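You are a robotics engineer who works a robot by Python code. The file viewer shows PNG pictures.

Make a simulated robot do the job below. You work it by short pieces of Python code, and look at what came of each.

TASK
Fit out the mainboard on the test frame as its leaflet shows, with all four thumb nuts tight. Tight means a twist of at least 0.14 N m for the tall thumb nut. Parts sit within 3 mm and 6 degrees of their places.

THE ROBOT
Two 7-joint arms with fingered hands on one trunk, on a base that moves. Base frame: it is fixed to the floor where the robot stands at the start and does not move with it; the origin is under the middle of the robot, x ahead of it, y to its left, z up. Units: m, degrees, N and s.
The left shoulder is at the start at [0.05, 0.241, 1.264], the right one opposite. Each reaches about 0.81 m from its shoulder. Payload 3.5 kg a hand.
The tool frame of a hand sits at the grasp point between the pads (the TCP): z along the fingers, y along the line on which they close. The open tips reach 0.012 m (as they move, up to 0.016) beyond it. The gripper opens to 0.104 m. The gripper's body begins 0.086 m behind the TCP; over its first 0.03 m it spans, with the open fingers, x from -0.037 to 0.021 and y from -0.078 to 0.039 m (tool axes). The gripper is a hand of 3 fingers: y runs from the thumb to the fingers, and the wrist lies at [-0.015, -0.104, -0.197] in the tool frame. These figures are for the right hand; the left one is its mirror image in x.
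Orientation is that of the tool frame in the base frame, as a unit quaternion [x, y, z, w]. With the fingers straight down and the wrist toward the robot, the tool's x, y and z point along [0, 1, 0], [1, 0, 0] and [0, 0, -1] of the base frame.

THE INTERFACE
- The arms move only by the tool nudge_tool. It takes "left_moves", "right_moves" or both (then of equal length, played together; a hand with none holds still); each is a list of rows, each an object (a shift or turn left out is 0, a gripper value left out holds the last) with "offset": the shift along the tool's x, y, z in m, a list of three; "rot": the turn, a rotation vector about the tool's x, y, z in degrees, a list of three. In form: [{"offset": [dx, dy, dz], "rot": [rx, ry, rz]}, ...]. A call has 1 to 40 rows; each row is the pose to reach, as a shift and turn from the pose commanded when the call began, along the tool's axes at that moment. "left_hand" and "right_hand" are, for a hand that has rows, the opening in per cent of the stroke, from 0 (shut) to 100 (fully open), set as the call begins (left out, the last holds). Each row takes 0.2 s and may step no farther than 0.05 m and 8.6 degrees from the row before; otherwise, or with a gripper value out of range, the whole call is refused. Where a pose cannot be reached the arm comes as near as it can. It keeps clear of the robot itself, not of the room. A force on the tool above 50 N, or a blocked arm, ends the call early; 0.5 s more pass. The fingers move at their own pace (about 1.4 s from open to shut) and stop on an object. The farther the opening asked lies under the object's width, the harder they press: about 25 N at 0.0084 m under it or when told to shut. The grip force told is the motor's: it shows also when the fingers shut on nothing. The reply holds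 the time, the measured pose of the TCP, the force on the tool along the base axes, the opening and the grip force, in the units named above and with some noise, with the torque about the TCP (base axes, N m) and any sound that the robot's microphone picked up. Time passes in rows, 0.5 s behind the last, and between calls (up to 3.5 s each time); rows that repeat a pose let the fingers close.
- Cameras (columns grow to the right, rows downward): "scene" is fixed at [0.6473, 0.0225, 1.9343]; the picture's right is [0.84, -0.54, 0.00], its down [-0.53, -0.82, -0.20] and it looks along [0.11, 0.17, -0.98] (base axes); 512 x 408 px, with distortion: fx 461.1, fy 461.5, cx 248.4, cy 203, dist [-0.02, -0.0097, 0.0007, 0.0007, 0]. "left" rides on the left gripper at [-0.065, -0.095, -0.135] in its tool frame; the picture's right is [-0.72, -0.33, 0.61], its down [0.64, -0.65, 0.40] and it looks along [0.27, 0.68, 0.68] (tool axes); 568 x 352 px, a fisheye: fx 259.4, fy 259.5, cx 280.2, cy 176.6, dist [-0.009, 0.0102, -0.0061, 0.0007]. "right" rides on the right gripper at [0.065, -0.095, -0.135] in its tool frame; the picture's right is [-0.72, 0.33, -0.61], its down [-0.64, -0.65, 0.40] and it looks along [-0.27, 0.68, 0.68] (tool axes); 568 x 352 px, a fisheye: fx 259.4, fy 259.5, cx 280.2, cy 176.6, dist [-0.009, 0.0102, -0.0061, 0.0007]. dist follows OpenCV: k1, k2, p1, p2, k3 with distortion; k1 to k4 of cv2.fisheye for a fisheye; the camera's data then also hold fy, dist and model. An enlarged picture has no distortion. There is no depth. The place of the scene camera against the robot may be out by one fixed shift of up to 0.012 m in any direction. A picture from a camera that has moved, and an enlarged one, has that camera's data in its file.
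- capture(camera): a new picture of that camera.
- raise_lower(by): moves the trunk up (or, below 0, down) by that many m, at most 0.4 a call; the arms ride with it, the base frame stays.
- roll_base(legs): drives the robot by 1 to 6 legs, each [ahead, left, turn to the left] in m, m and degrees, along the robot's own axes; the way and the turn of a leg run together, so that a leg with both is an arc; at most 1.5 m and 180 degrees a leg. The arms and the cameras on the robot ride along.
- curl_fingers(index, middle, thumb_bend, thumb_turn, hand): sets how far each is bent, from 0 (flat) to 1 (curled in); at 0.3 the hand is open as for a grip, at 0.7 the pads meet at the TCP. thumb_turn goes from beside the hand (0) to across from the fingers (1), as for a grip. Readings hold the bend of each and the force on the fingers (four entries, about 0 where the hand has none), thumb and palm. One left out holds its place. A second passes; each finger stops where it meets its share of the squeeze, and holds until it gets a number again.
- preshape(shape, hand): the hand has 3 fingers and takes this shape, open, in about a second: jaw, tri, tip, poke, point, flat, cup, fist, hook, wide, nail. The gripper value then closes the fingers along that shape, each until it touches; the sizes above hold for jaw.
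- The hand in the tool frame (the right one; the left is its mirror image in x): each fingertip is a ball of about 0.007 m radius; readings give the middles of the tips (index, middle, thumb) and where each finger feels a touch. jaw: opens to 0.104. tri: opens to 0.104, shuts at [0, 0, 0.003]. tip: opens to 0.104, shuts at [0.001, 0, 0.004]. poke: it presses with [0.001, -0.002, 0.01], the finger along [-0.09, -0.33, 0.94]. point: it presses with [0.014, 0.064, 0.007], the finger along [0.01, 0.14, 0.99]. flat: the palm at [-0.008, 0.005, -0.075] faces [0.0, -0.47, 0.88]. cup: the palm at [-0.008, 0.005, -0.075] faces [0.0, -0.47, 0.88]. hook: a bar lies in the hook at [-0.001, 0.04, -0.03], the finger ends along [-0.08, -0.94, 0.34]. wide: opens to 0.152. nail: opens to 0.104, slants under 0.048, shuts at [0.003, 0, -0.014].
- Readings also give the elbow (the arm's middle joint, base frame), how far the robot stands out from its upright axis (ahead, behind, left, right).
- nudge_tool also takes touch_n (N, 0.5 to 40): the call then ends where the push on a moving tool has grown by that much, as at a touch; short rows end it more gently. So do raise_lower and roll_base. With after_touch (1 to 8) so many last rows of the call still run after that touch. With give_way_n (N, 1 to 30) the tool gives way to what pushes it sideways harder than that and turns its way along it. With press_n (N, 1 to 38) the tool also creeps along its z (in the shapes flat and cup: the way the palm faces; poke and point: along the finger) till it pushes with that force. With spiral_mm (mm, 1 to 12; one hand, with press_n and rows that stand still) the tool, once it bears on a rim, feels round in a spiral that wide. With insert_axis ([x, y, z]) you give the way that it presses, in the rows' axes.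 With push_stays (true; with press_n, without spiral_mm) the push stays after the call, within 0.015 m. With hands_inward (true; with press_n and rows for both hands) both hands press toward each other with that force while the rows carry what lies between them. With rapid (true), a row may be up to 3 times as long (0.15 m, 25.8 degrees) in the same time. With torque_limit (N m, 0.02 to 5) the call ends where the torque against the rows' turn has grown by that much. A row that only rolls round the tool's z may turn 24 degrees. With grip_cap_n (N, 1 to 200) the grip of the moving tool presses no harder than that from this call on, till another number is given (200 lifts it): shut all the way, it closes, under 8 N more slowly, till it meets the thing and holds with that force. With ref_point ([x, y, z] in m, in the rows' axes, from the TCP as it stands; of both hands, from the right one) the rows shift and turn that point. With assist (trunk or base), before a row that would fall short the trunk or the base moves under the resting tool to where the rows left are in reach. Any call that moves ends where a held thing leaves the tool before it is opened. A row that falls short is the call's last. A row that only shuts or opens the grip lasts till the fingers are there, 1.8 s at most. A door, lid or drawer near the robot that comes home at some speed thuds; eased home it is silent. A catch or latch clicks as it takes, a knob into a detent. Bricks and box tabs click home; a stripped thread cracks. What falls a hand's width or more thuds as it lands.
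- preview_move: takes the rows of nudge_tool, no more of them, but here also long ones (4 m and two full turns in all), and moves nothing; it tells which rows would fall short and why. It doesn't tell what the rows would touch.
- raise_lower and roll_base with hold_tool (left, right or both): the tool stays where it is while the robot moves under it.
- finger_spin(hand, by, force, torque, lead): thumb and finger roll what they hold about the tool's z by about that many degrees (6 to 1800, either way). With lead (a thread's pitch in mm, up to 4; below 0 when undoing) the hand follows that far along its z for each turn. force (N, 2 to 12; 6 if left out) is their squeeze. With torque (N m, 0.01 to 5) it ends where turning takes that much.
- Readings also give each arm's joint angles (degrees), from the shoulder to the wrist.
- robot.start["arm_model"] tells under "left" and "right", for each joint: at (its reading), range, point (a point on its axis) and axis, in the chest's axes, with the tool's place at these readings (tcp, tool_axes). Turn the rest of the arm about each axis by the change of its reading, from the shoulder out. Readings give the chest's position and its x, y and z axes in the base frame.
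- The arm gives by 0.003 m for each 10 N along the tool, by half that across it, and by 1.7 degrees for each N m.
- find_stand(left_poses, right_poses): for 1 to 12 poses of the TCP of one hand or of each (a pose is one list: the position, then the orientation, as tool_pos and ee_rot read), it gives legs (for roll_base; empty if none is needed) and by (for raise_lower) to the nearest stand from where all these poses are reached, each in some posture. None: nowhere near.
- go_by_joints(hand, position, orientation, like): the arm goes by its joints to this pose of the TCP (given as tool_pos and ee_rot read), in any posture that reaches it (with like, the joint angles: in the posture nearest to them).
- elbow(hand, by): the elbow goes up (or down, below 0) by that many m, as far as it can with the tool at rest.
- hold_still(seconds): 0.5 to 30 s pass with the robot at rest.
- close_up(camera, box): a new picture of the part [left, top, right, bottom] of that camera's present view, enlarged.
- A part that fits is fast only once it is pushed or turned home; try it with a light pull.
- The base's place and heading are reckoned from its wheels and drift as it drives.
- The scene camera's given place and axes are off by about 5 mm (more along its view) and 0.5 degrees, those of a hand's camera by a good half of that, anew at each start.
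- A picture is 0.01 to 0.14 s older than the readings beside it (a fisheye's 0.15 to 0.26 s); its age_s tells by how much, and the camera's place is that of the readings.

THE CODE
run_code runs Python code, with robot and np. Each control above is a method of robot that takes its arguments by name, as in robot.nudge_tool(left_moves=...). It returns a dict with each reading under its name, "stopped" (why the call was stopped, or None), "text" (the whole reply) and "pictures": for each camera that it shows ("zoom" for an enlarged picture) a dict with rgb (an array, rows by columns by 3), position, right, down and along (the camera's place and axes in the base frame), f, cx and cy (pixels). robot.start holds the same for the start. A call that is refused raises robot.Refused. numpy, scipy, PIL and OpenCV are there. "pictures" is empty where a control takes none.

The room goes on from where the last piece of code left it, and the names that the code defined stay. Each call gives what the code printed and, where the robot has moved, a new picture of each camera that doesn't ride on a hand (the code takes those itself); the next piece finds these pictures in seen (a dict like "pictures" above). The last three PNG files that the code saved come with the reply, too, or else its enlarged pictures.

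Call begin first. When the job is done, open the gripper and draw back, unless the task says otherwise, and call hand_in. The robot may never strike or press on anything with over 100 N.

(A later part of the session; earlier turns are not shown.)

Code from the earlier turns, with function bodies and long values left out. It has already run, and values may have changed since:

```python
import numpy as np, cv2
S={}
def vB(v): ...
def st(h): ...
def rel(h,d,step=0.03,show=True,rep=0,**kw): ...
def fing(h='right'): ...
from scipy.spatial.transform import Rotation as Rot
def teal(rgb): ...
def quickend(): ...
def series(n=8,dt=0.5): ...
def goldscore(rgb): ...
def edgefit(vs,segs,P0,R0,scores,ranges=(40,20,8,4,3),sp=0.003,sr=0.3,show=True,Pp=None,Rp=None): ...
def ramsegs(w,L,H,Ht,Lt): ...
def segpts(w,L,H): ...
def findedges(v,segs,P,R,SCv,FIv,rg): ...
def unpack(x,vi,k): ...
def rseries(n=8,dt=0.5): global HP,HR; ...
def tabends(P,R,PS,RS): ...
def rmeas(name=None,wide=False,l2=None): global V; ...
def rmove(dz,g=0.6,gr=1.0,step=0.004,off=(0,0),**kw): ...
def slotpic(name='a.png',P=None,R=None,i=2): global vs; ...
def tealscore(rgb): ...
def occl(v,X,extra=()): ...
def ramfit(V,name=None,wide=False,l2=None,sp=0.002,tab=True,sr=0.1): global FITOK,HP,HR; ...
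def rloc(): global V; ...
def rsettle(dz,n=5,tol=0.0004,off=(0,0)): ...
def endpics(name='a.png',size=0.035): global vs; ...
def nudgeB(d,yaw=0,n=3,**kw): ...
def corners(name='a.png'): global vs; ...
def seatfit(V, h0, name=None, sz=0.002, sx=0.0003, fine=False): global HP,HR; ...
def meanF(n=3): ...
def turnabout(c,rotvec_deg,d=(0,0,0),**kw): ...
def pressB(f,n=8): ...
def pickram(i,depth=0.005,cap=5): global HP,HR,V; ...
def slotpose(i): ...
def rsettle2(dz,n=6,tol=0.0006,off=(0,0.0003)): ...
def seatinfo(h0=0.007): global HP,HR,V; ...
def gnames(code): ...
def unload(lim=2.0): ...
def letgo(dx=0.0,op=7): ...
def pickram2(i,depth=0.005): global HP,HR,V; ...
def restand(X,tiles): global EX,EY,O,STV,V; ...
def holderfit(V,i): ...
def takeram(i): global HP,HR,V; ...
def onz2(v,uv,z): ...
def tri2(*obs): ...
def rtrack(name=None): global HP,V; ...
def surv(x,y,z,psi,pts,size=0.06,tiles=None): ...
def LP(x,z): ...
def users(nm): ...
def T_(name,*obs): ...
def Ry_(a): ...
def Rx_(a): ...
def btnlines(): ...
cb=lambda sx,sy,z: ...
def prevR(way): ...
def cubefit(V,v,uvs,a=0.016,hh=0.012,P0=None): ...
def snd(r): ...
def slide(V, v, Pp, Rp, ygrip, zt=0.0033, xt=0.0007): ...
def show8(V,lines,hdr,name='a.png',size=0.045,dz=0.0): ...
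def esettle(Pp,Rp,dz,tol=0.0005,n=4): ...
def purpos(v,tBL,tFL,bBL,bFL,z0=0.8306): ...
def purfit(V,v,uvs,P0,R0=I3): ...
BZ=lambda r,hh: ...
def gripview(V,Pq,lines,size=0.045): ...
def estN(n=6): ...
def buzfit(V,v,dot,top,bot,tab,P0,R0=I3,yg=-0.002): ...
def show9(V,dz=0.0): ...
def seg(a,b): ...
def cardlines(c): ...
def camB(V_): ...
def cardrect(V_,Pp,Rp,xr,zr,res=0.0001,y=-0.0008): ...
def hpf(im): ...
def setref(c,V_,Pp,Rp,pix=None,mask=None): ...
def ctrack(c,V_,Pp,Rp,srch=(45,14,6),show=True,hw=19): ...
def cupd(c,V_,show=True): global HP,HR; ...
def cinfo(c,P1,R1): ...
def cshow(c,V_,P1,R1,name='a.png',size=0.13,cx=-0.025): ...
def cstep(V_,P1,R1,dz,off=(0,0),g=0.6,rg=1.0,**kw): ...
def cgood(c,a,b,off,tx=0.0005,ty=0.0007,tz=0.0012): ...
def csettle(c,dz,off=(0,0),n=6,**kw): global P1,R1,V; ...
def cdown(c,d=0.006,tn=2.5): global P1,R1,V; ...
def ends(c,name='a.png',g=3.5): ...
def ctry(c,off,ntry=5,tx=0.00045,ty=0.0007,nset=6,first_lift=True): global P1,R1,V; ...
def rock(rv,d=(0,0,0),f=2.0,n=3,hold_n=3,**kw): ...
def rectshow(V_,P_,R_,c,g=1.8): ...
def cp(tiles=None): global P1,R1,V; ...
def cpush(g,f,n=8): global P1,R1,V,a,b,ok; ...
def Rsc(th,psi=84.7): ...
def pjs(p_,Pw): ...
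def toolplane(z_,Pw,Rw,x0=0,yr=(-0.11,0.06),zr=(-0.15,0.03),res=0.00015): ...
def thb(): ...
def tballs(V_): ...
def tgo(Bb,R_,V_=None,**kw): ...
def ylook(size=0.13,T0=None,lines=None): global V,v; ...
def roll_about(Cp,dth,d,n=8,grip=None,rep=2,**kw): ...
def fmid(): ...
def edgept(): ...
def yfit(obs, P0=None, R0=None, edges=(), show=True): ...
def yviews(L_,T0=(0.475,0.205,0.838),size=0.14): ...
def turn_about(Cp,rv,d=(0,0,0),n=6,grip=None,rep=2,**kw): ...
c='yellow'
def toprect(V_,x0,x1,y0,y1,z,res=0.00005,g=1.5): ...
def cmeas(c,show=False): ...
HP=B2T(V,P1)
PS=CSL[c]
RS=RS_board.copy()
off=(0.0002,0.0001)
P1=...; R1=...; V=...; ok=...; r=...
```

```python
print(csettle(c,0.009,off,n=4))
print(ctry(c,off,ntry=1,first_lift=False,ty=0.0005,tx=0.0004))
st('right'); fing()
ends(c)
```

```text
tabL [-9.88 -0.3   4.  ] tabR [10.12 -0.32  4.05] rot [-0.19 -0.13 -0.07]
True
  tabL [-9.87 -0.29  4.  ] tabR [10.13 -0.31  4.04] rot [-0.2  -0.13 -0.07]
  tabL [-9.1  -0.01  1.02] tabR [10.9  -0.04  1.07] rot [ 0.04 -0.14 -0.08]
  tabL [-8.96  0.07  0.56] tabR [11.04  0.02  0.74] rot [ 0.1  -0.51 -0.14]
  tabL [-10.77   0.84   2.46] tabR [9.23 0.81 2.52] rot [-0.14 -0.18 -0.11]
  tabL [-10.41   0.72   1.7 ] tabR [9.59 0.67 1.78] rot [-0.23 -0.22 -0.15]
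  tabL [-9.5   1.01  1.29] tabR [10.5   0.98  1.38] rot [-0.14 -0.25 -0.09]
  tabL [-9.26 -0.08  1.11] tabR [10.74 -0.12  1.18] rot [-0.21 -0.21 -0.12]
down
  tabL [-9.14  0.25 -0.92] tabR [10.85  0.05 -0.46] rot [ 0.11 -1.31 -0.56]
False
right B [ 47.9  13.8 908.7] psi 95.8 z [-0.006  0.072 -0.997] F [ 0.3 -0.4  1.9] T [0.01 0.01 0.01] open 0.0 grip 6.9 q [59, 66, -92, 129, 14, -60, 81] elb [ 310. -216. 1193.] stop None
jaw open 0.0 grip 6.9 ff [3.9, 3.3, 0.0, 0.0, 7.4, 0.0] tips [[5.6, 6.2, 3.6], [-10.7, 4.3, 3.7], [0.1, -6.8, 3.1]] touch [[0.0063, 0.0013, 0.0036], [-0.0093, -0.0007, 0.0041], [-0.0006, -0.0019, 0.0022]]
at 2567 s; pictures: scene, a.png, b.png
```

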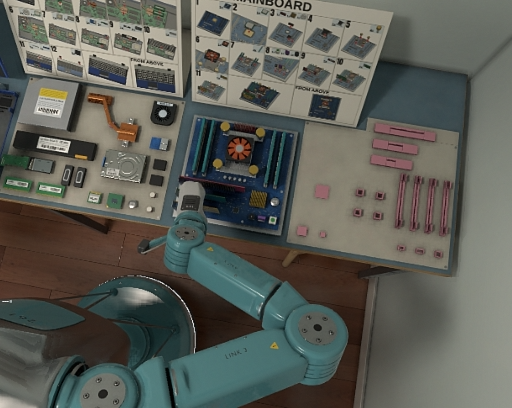

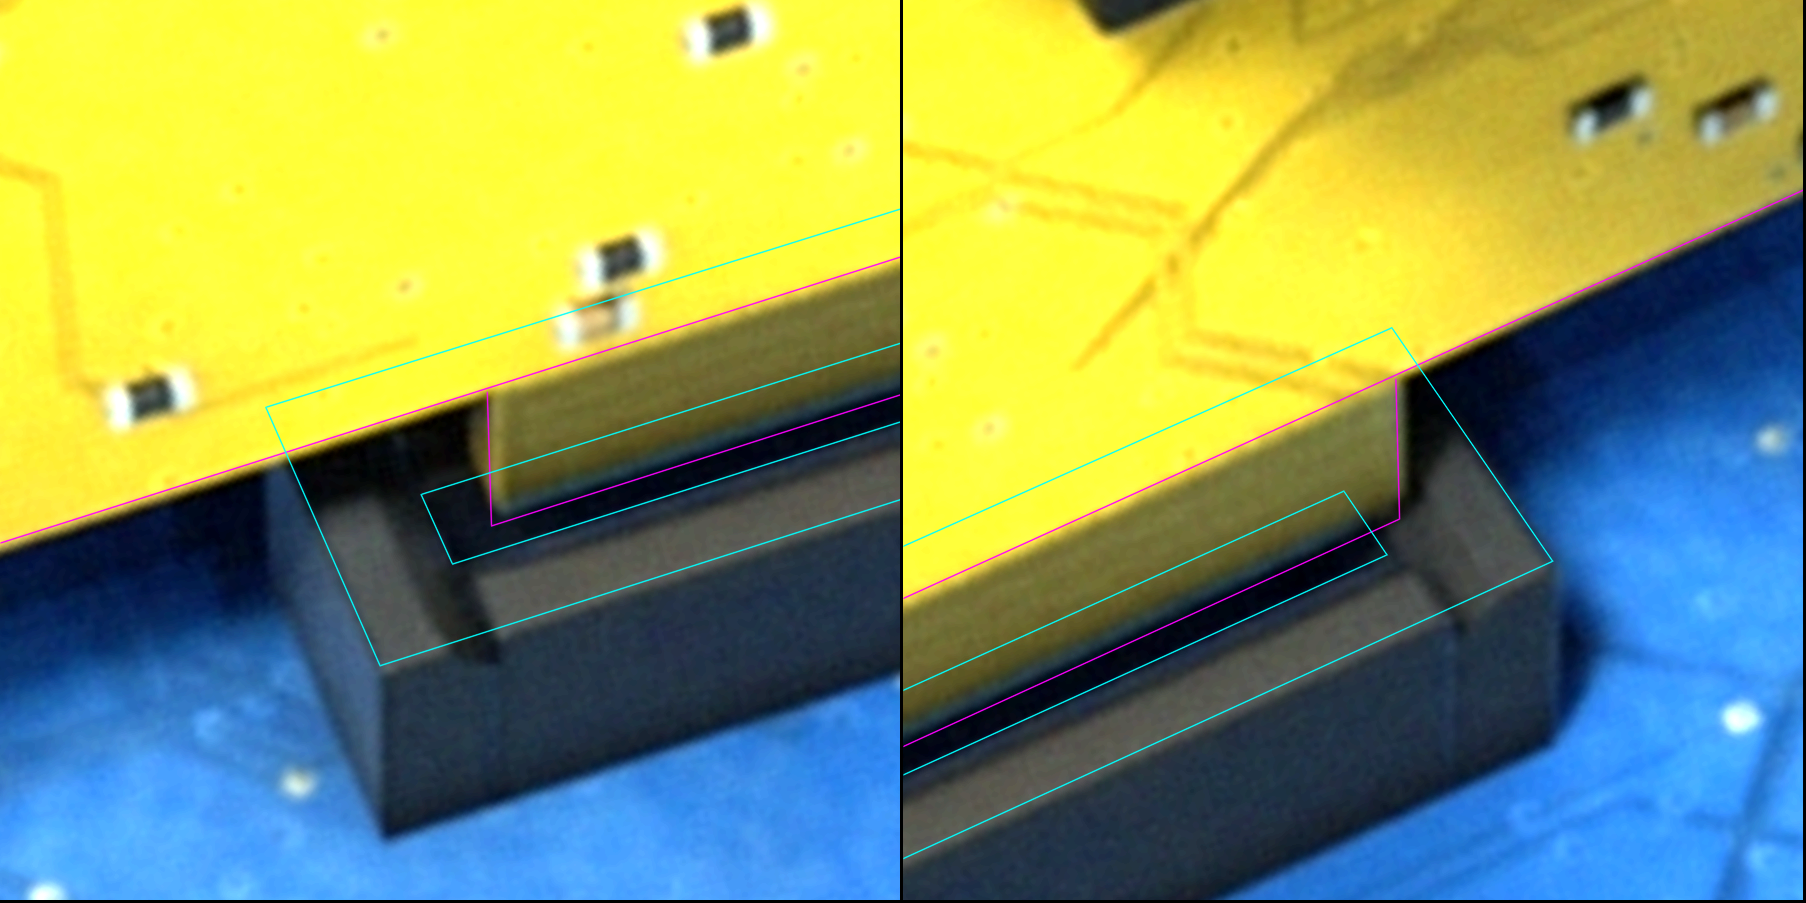

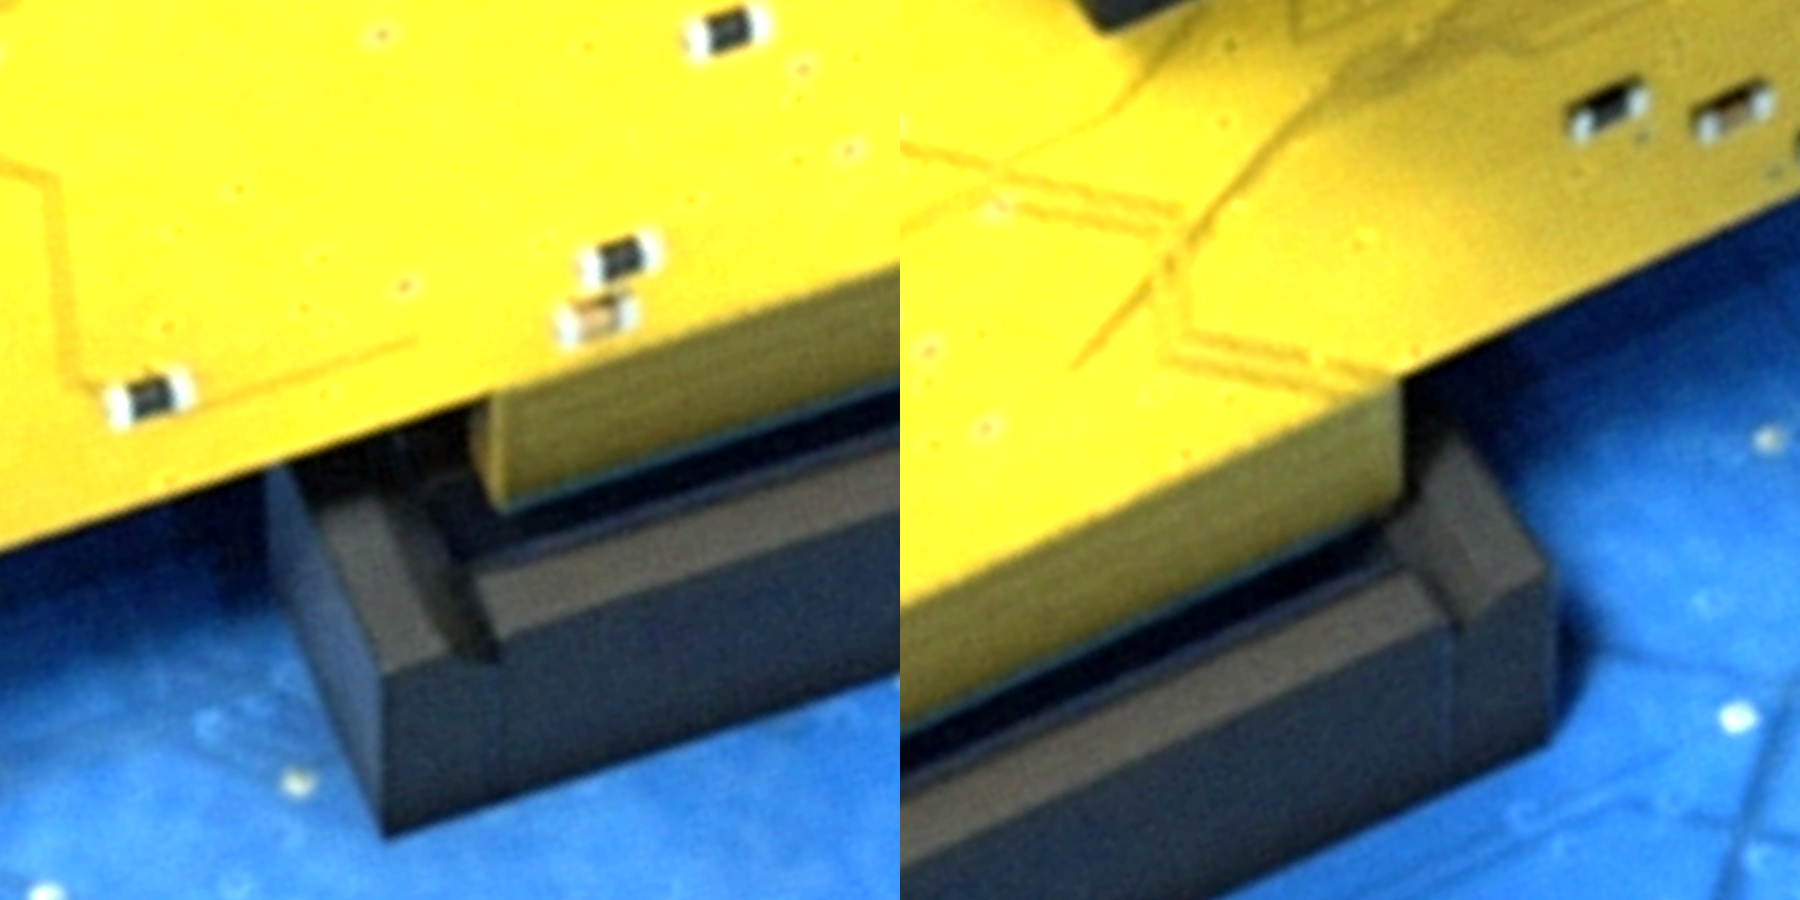

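```python
off=(-0.0001,0.0)
print(ctry(c,off,ntry=1,first_lift=True,ty=0.0005,tx=0.0003,nset=8))
st('right'); fing()
ends(c)
```

```text
tabL [-9.41  0.93  0.89] tabR [10.59  0.79  1.22] rot [-0.02 -0.92 -0.38]
  tabL [-9.68  0.09  2.82] tabR [10.32 -0.12  2.96] rot [ 0.24 -0.41 -0.58]
  tabL [-11.3    0.1    1.02] tabR [ 8.69 -0.11  1.18] rot [ 0.57 -0.47 -0.6 ]
  tabL [-11.08   0.13   1.11] tabR [ 8.92 -0.03  0.92] rot [ 0.4   0.52 -0.44]
  tabL [-10.97   0.22   0.58] tabR [9.03 0.08 0.17] rot [ 0.24  1.18 -0.39]
  tabL [-10.05   0.05   1.17] tabR [9.95 0.1  0.95] rot [-0.07  0.63  0.15]
down
  tabL [-8.92  0.14 -0.57] tabR [11.08  0.2  -0.6 ] rot [0.89 0.09 0.15]
False
right B [ 50.5  14.8 907.9] psi 96.2 z [-0.002  0.072 -0.997] F [ 1.1 -0.6  2.8] T [-0.06  0.04  0.  ] open 0.0 grip 7.0 q [59, 66, -92, 129, 13, -60, 80] elb [ 310. -221. 1196.] stop None
jaw open 0.0 grip 7.0 ff [4.1, 3.2, 0.0, 0.1, 7.1, 0.0] tips [[5.6, 6.2, 3.6], [-10.7, 4.3, 3.7], [0.1, -6.8, 3.1]] touch [[0.006, 0.0015, 0.0028], [-0.0103, -0.001, 0.0036], [-0.0012, -0.0014, 0.0025]]
at 2574 s; pictures: scene, a.png, b.png
```

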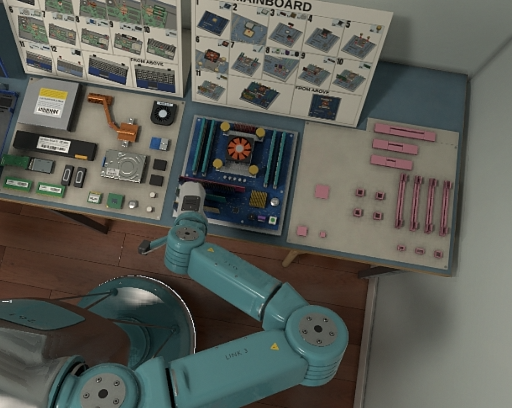

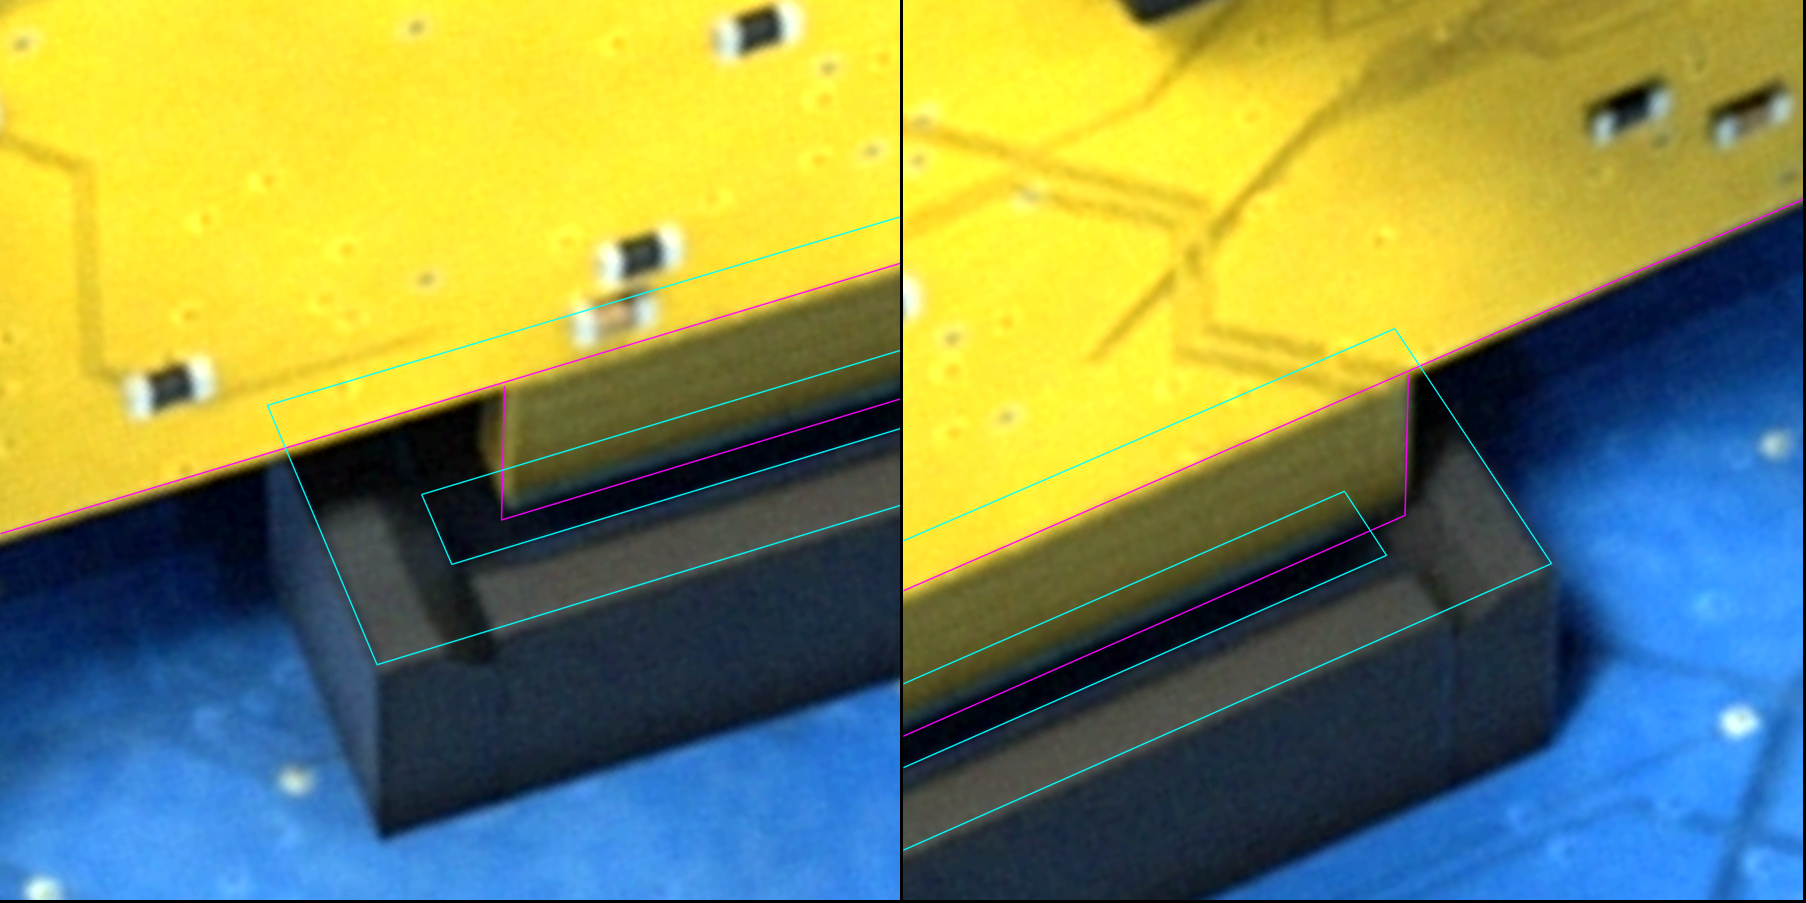

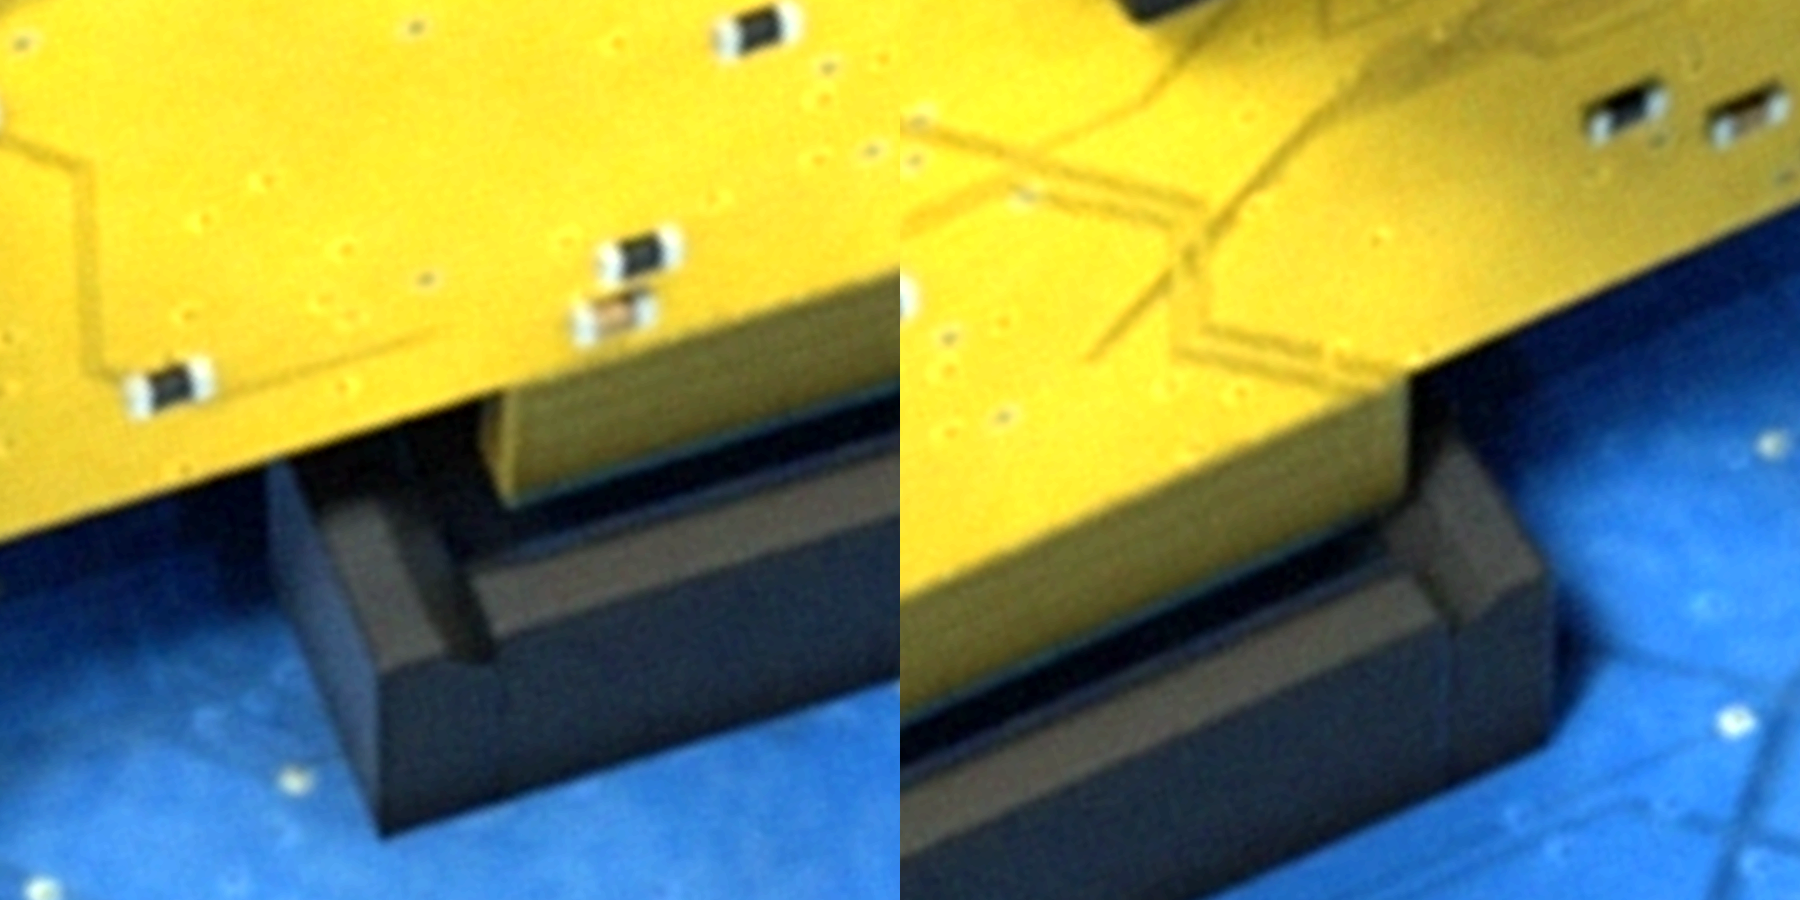

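```python
rock((0,0.4,0),(-0.0008,0,0),f=1.5,n=3,hold_n=3)
V,P1,R1,ok,a,b=cmeas(c); st('right')
ends(c)
```

```text
tabL [-9.   -0.11 -0.43] tabR [11.    0.17 -0.44] rot [1.09 0.04 0.8 ]
right B [ 50.2  13.  908.8] psi 96.1 z [-0.007  0.069 -0.998] F [ 0.3 -0.3  1.6] T [ 0.01 -0.01 -0.04] open 0.0 grip 7.4 q [59, 67, -92, 129, 14, -59, 80] elb [ 312. -219. 1193.] stop None
at 2575 s; pictures: scene, a.png, b.png
```

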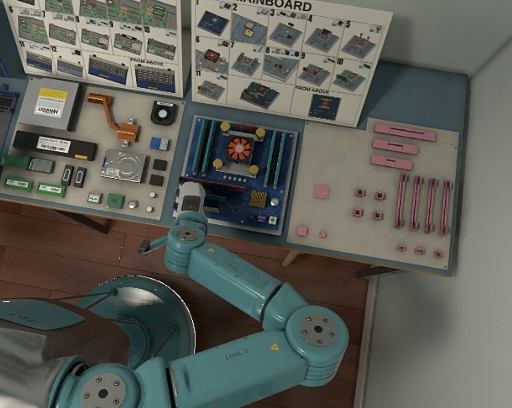

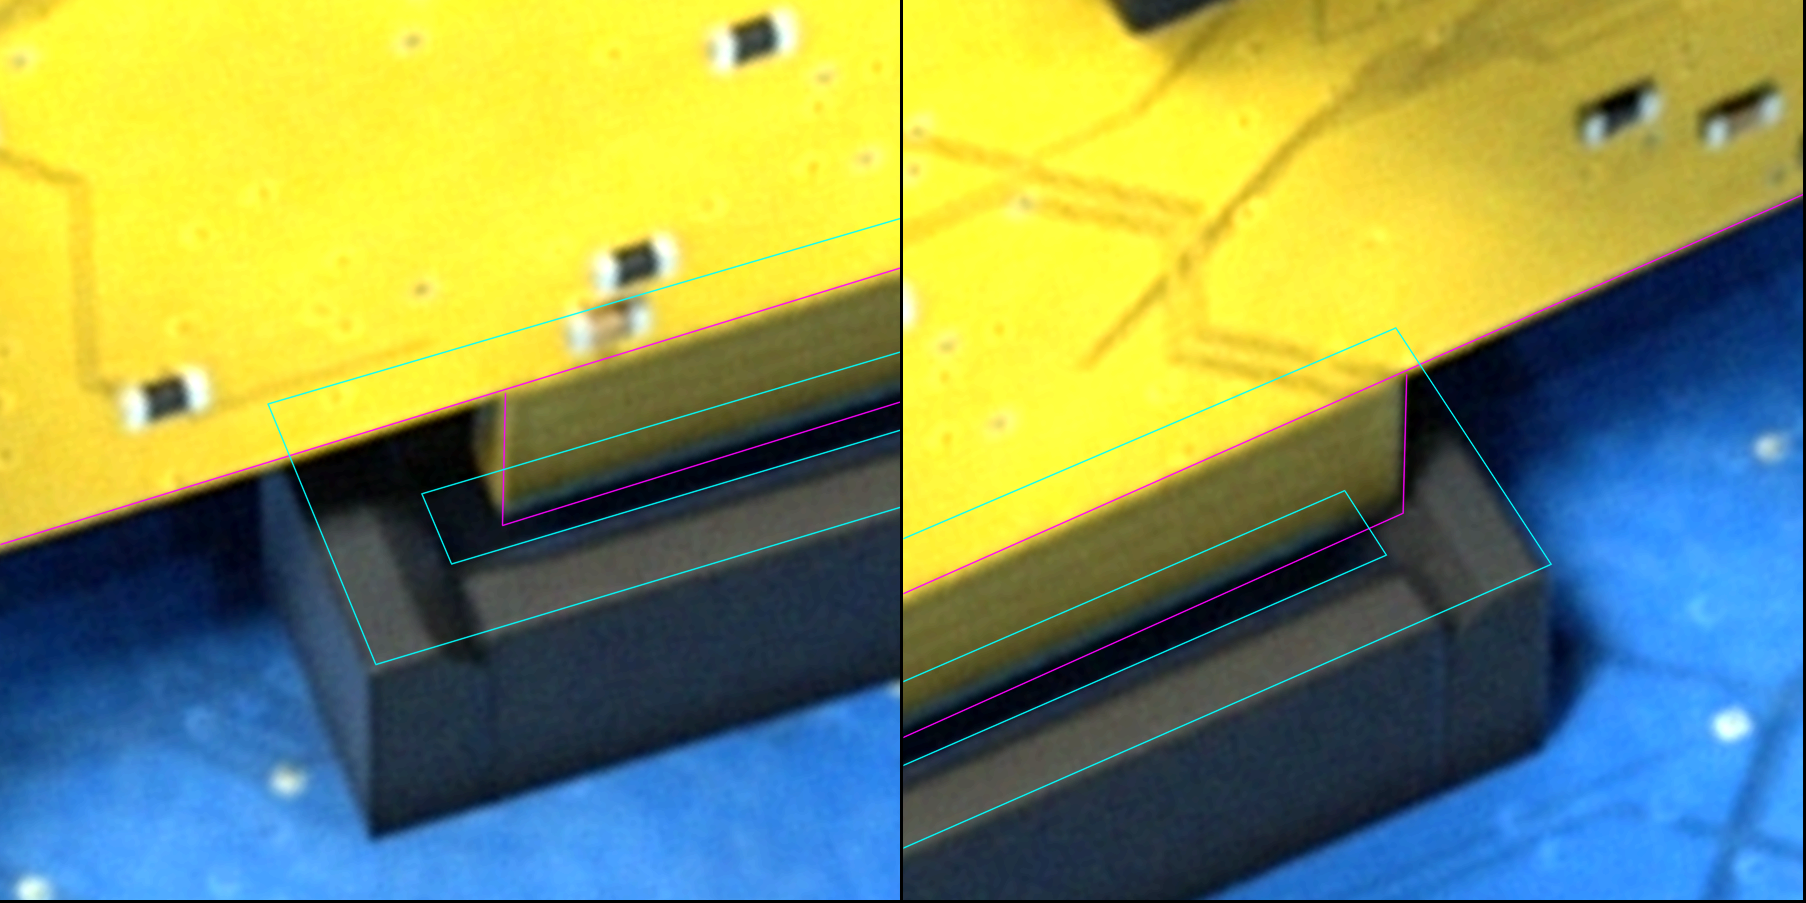

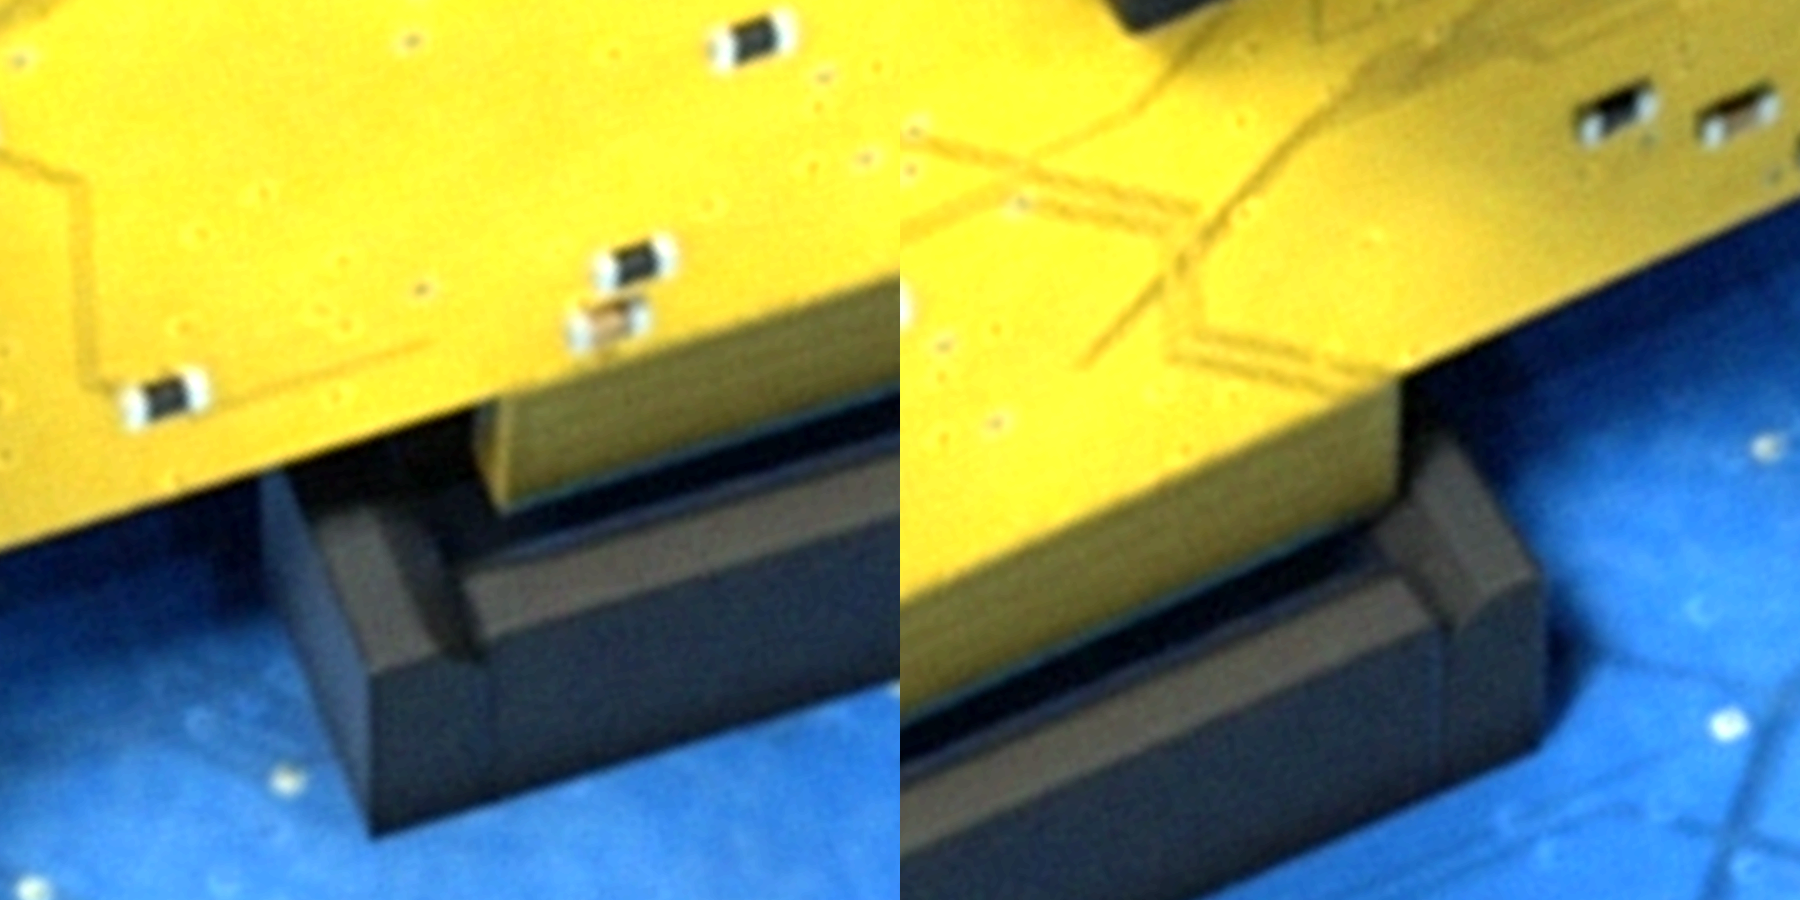

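```python
rel('right',(0,0,0.003),step=0.001,rep=1,show=False)
V,P1,R1,ok,a,b=cmeas(c)
off=(-0.0005,0.0)
for i in range(6):
    if not ok: break
    if cgood(c,a,b,off,tx=0.0003,ty=0.0004,tz=0.002) and min(a[2],b[2])<0.002: break
    rv=np.degrees(Rot.from_matrix(RS@R1.T).as_rotvec())
    cstep(V,P1,R1,0.0072,off,rg=0.7 if np.abs(rv).max()>0.7 else 0.0,rep=2)
    V,P1,R1,ok,a,b=cmeas(c)
print('hover')
for i in range(5):
    if not ok or (a[2]+b[2])/2<-0.0002: break
    dx=-( (a[0]+b[0])/2-0.0 )*0.5; dy=-((a[1]+b[1])/2)*0.5
    rel('right',(dx,dy,-0.0006),step=0.0006,rep=2,show=False)
    V,P1,R1,ok,a,b=cmeas(c); print('   F',vB(np.array(S['right_force'])).round(1) if 'right_force' in S else '')
st('right'); ends(c)
```

```text
tabL [-9.01 -0.21 -0.26] tabR [10.99  0.05  0.11] rot [ 1.11 -1.08  0.77]
  tabL [-11.55  -1.6    2.7 ] tabR [ 8.45 -1.28  2.34] rot [-1.13  1.02  0.94]
  tabL [-9.78  0.05  1.67] tabR [10.22 -0.04  1.61] rot [-0.43  0.2  -0.27]
  tabL [-9.9   0.28  0.74] tabR [10.1   0.1   0.84] rot [ 0.05 -0.27 -0.53]
  tabL [-9.41 -0.87  1.89] tabR [10.59 -1.04  1.95] rot [-0.26 -0.17 -0.49]
  tabL [-10.9    0.15   0.73] tabR [ 9.1  -0.03  0.8 ] rot [ 0.5  -0.21 -0.52]
  tabL [-10.95   0.07   1.32] tabR [ 9.05 -0.08  1.42] rot [-0.35 -0.29 -0.43]
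hover
  tabL [-10.2    0.53   1.23] tabR [9.8  0.38 1.3 ] rot [-0.24 -0.2  -0.43]
   F 
  tabL [-10.43   0.22   0.54] tabR [9.57 0.06 0.66] rot [-0.57 -0.35 -0.46]
   F 
  tabL [-10.39   0.68   0.21] tabR [ 9.58 -0.4   0.29] rot [ 0.51 -0.26 -3.1 ]
   F 
  tabL [-10.32   0.83   0.32] tabR [ 9.65 -0.25  0.08] rot [ 0.33  0.7  -3.08]
   F 
  tabL [-10.31   0.79  -0.02] tabR [ 9.66 -0.26 -0.23] rot [ 0.26  0.59 -3.03]
   F 
right B [ 50.4  14.7 907.1] psi 95.1 z [-0.005  0.07  -0.998] F [-1.   0.7  1.8] T [0.02 0.03 0.02] open 0.0 grip 7.5 q [58, 66, -91, 129, 14, -61, 81] elb [ 308. -220. 1193.] stop None
at 2585 s; pictures: scene, a.png, b.png
```

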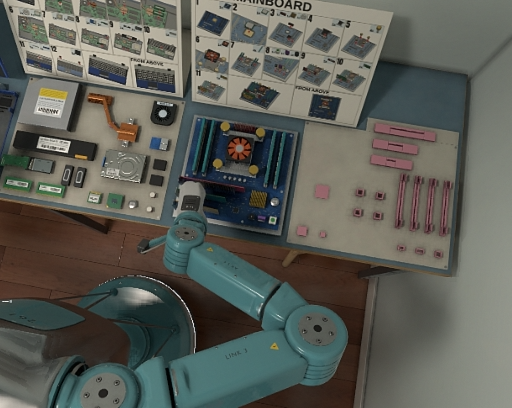

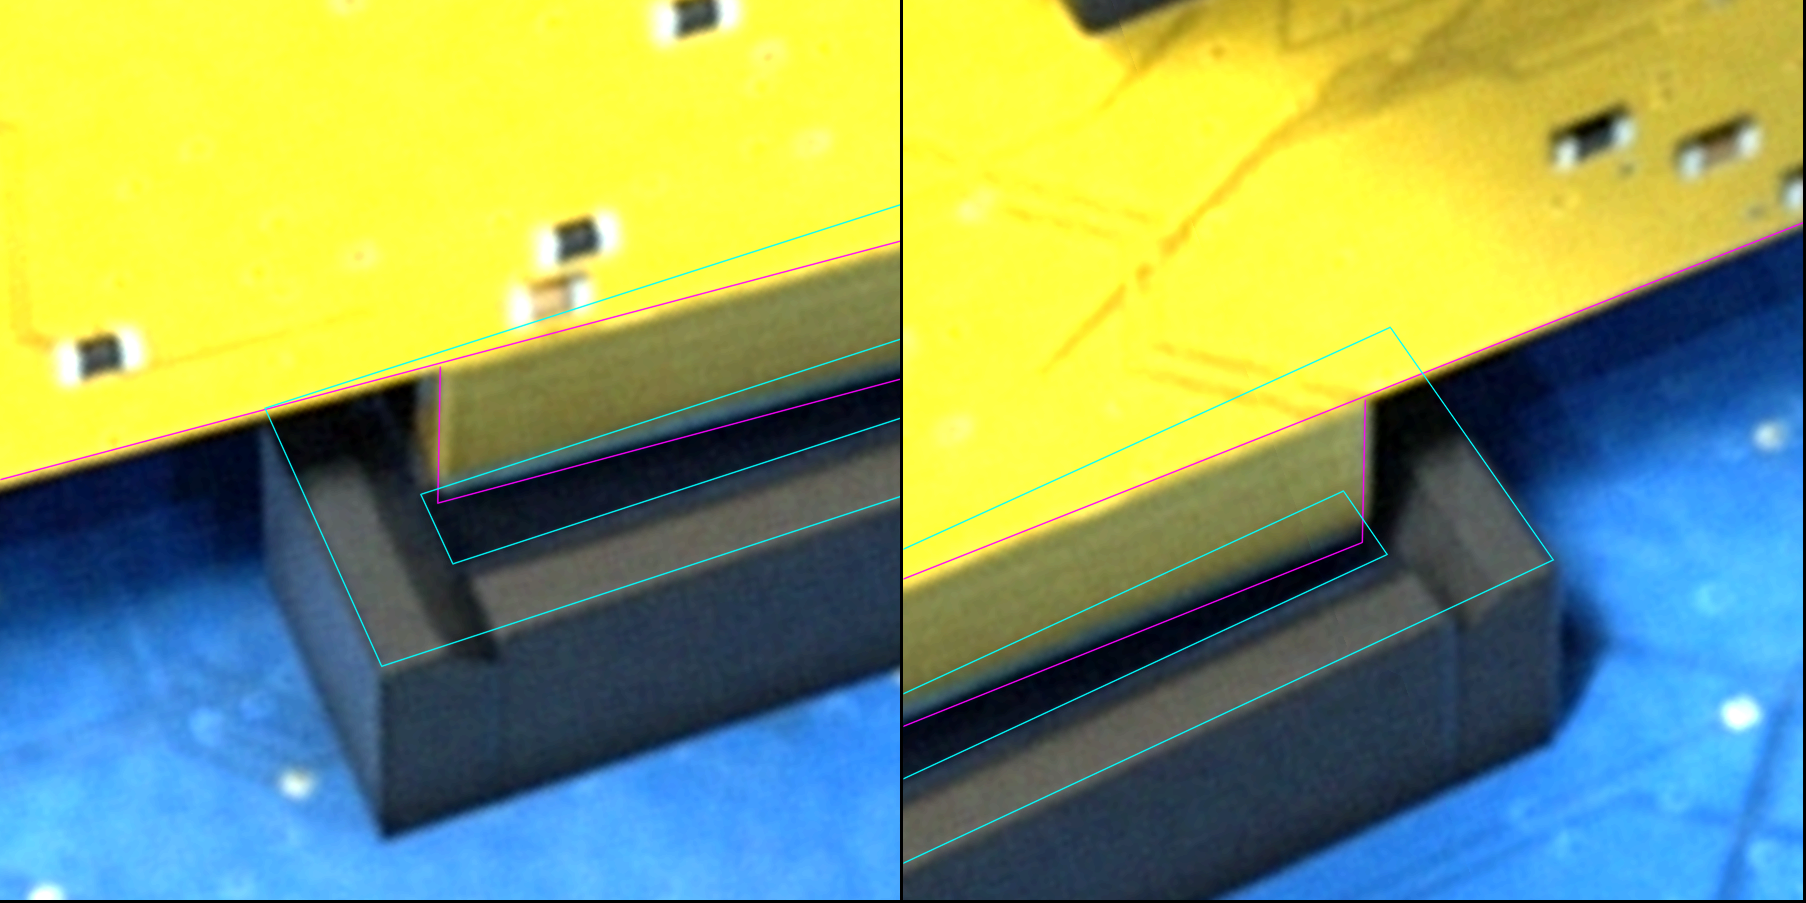

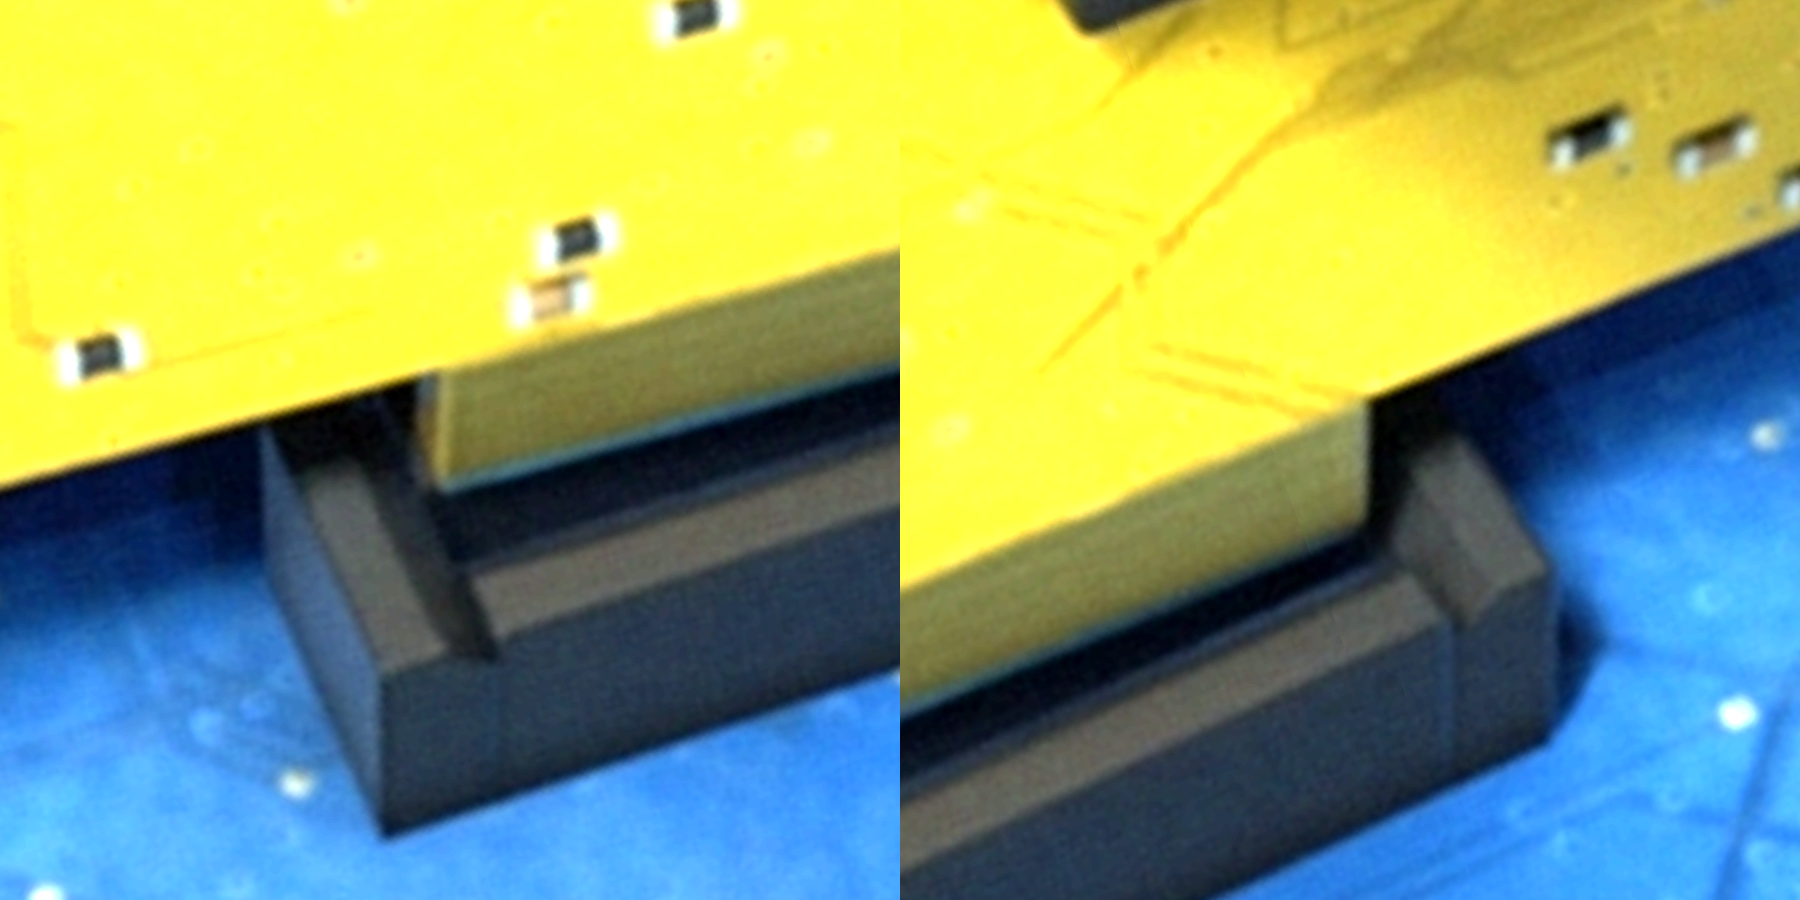

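```python
fing(); print((HP*1000).round(1)); print(meanF(2).round(2))
V,P1,R1,ok,a,b=cmeas(c); fing()
V.look(PS+[0,0.01,0.05],0.09,'a.png',n=900,gain=2.5)
V.look(PS+[-0.04,0.01,0.03],0.09,'b.png',n=900,gain=2.0)
print(tballs(V))
```

```text
jaw open 0.0 grip 7.5 ff [3.8, 3.5, 0.1, 0.0, 7.2, 0.0] tips [[5.9, 5.3, 3.3], [-12.4, 3.8, 3.8], [0.1, -6.8, 3.1]] touch [[0.0068, -0.0001, 0.0032], [-0.0112, -0.0009, 0.004], [-0.0011, -0.0007, 0.0033]]
[-0.1 -3.8 52.1]
[-0.26 -0.06  1.93]
  tabL [-10.35   0.6    0.08] tabR [ 9.63 -0.15 -0.15] rot [ 0.33  0.63 -2.15]
jaw open 0.0 grip 6.9 ff [3.7, 3.7, 0.0, 0.0, 7.2, 0.1] tips [[5.9, 5.3, 3.3], [-10.9, 3.6, 4.1], [-1.0, -6.4, 2.9]] touch [[0.007, 0.0009, 0.0032], [-0.0114, -0.0011, 0.0045], [-0.0012, -0.0008, 0.003]]
[array([0.0431, 0.0193, 0.9053]), array([0.06  , 0.0191, 0.9043]), array([0.051 , 0.0082, 0.9048])]
at 2586 s; pictures: scene, a.png, b.png
```

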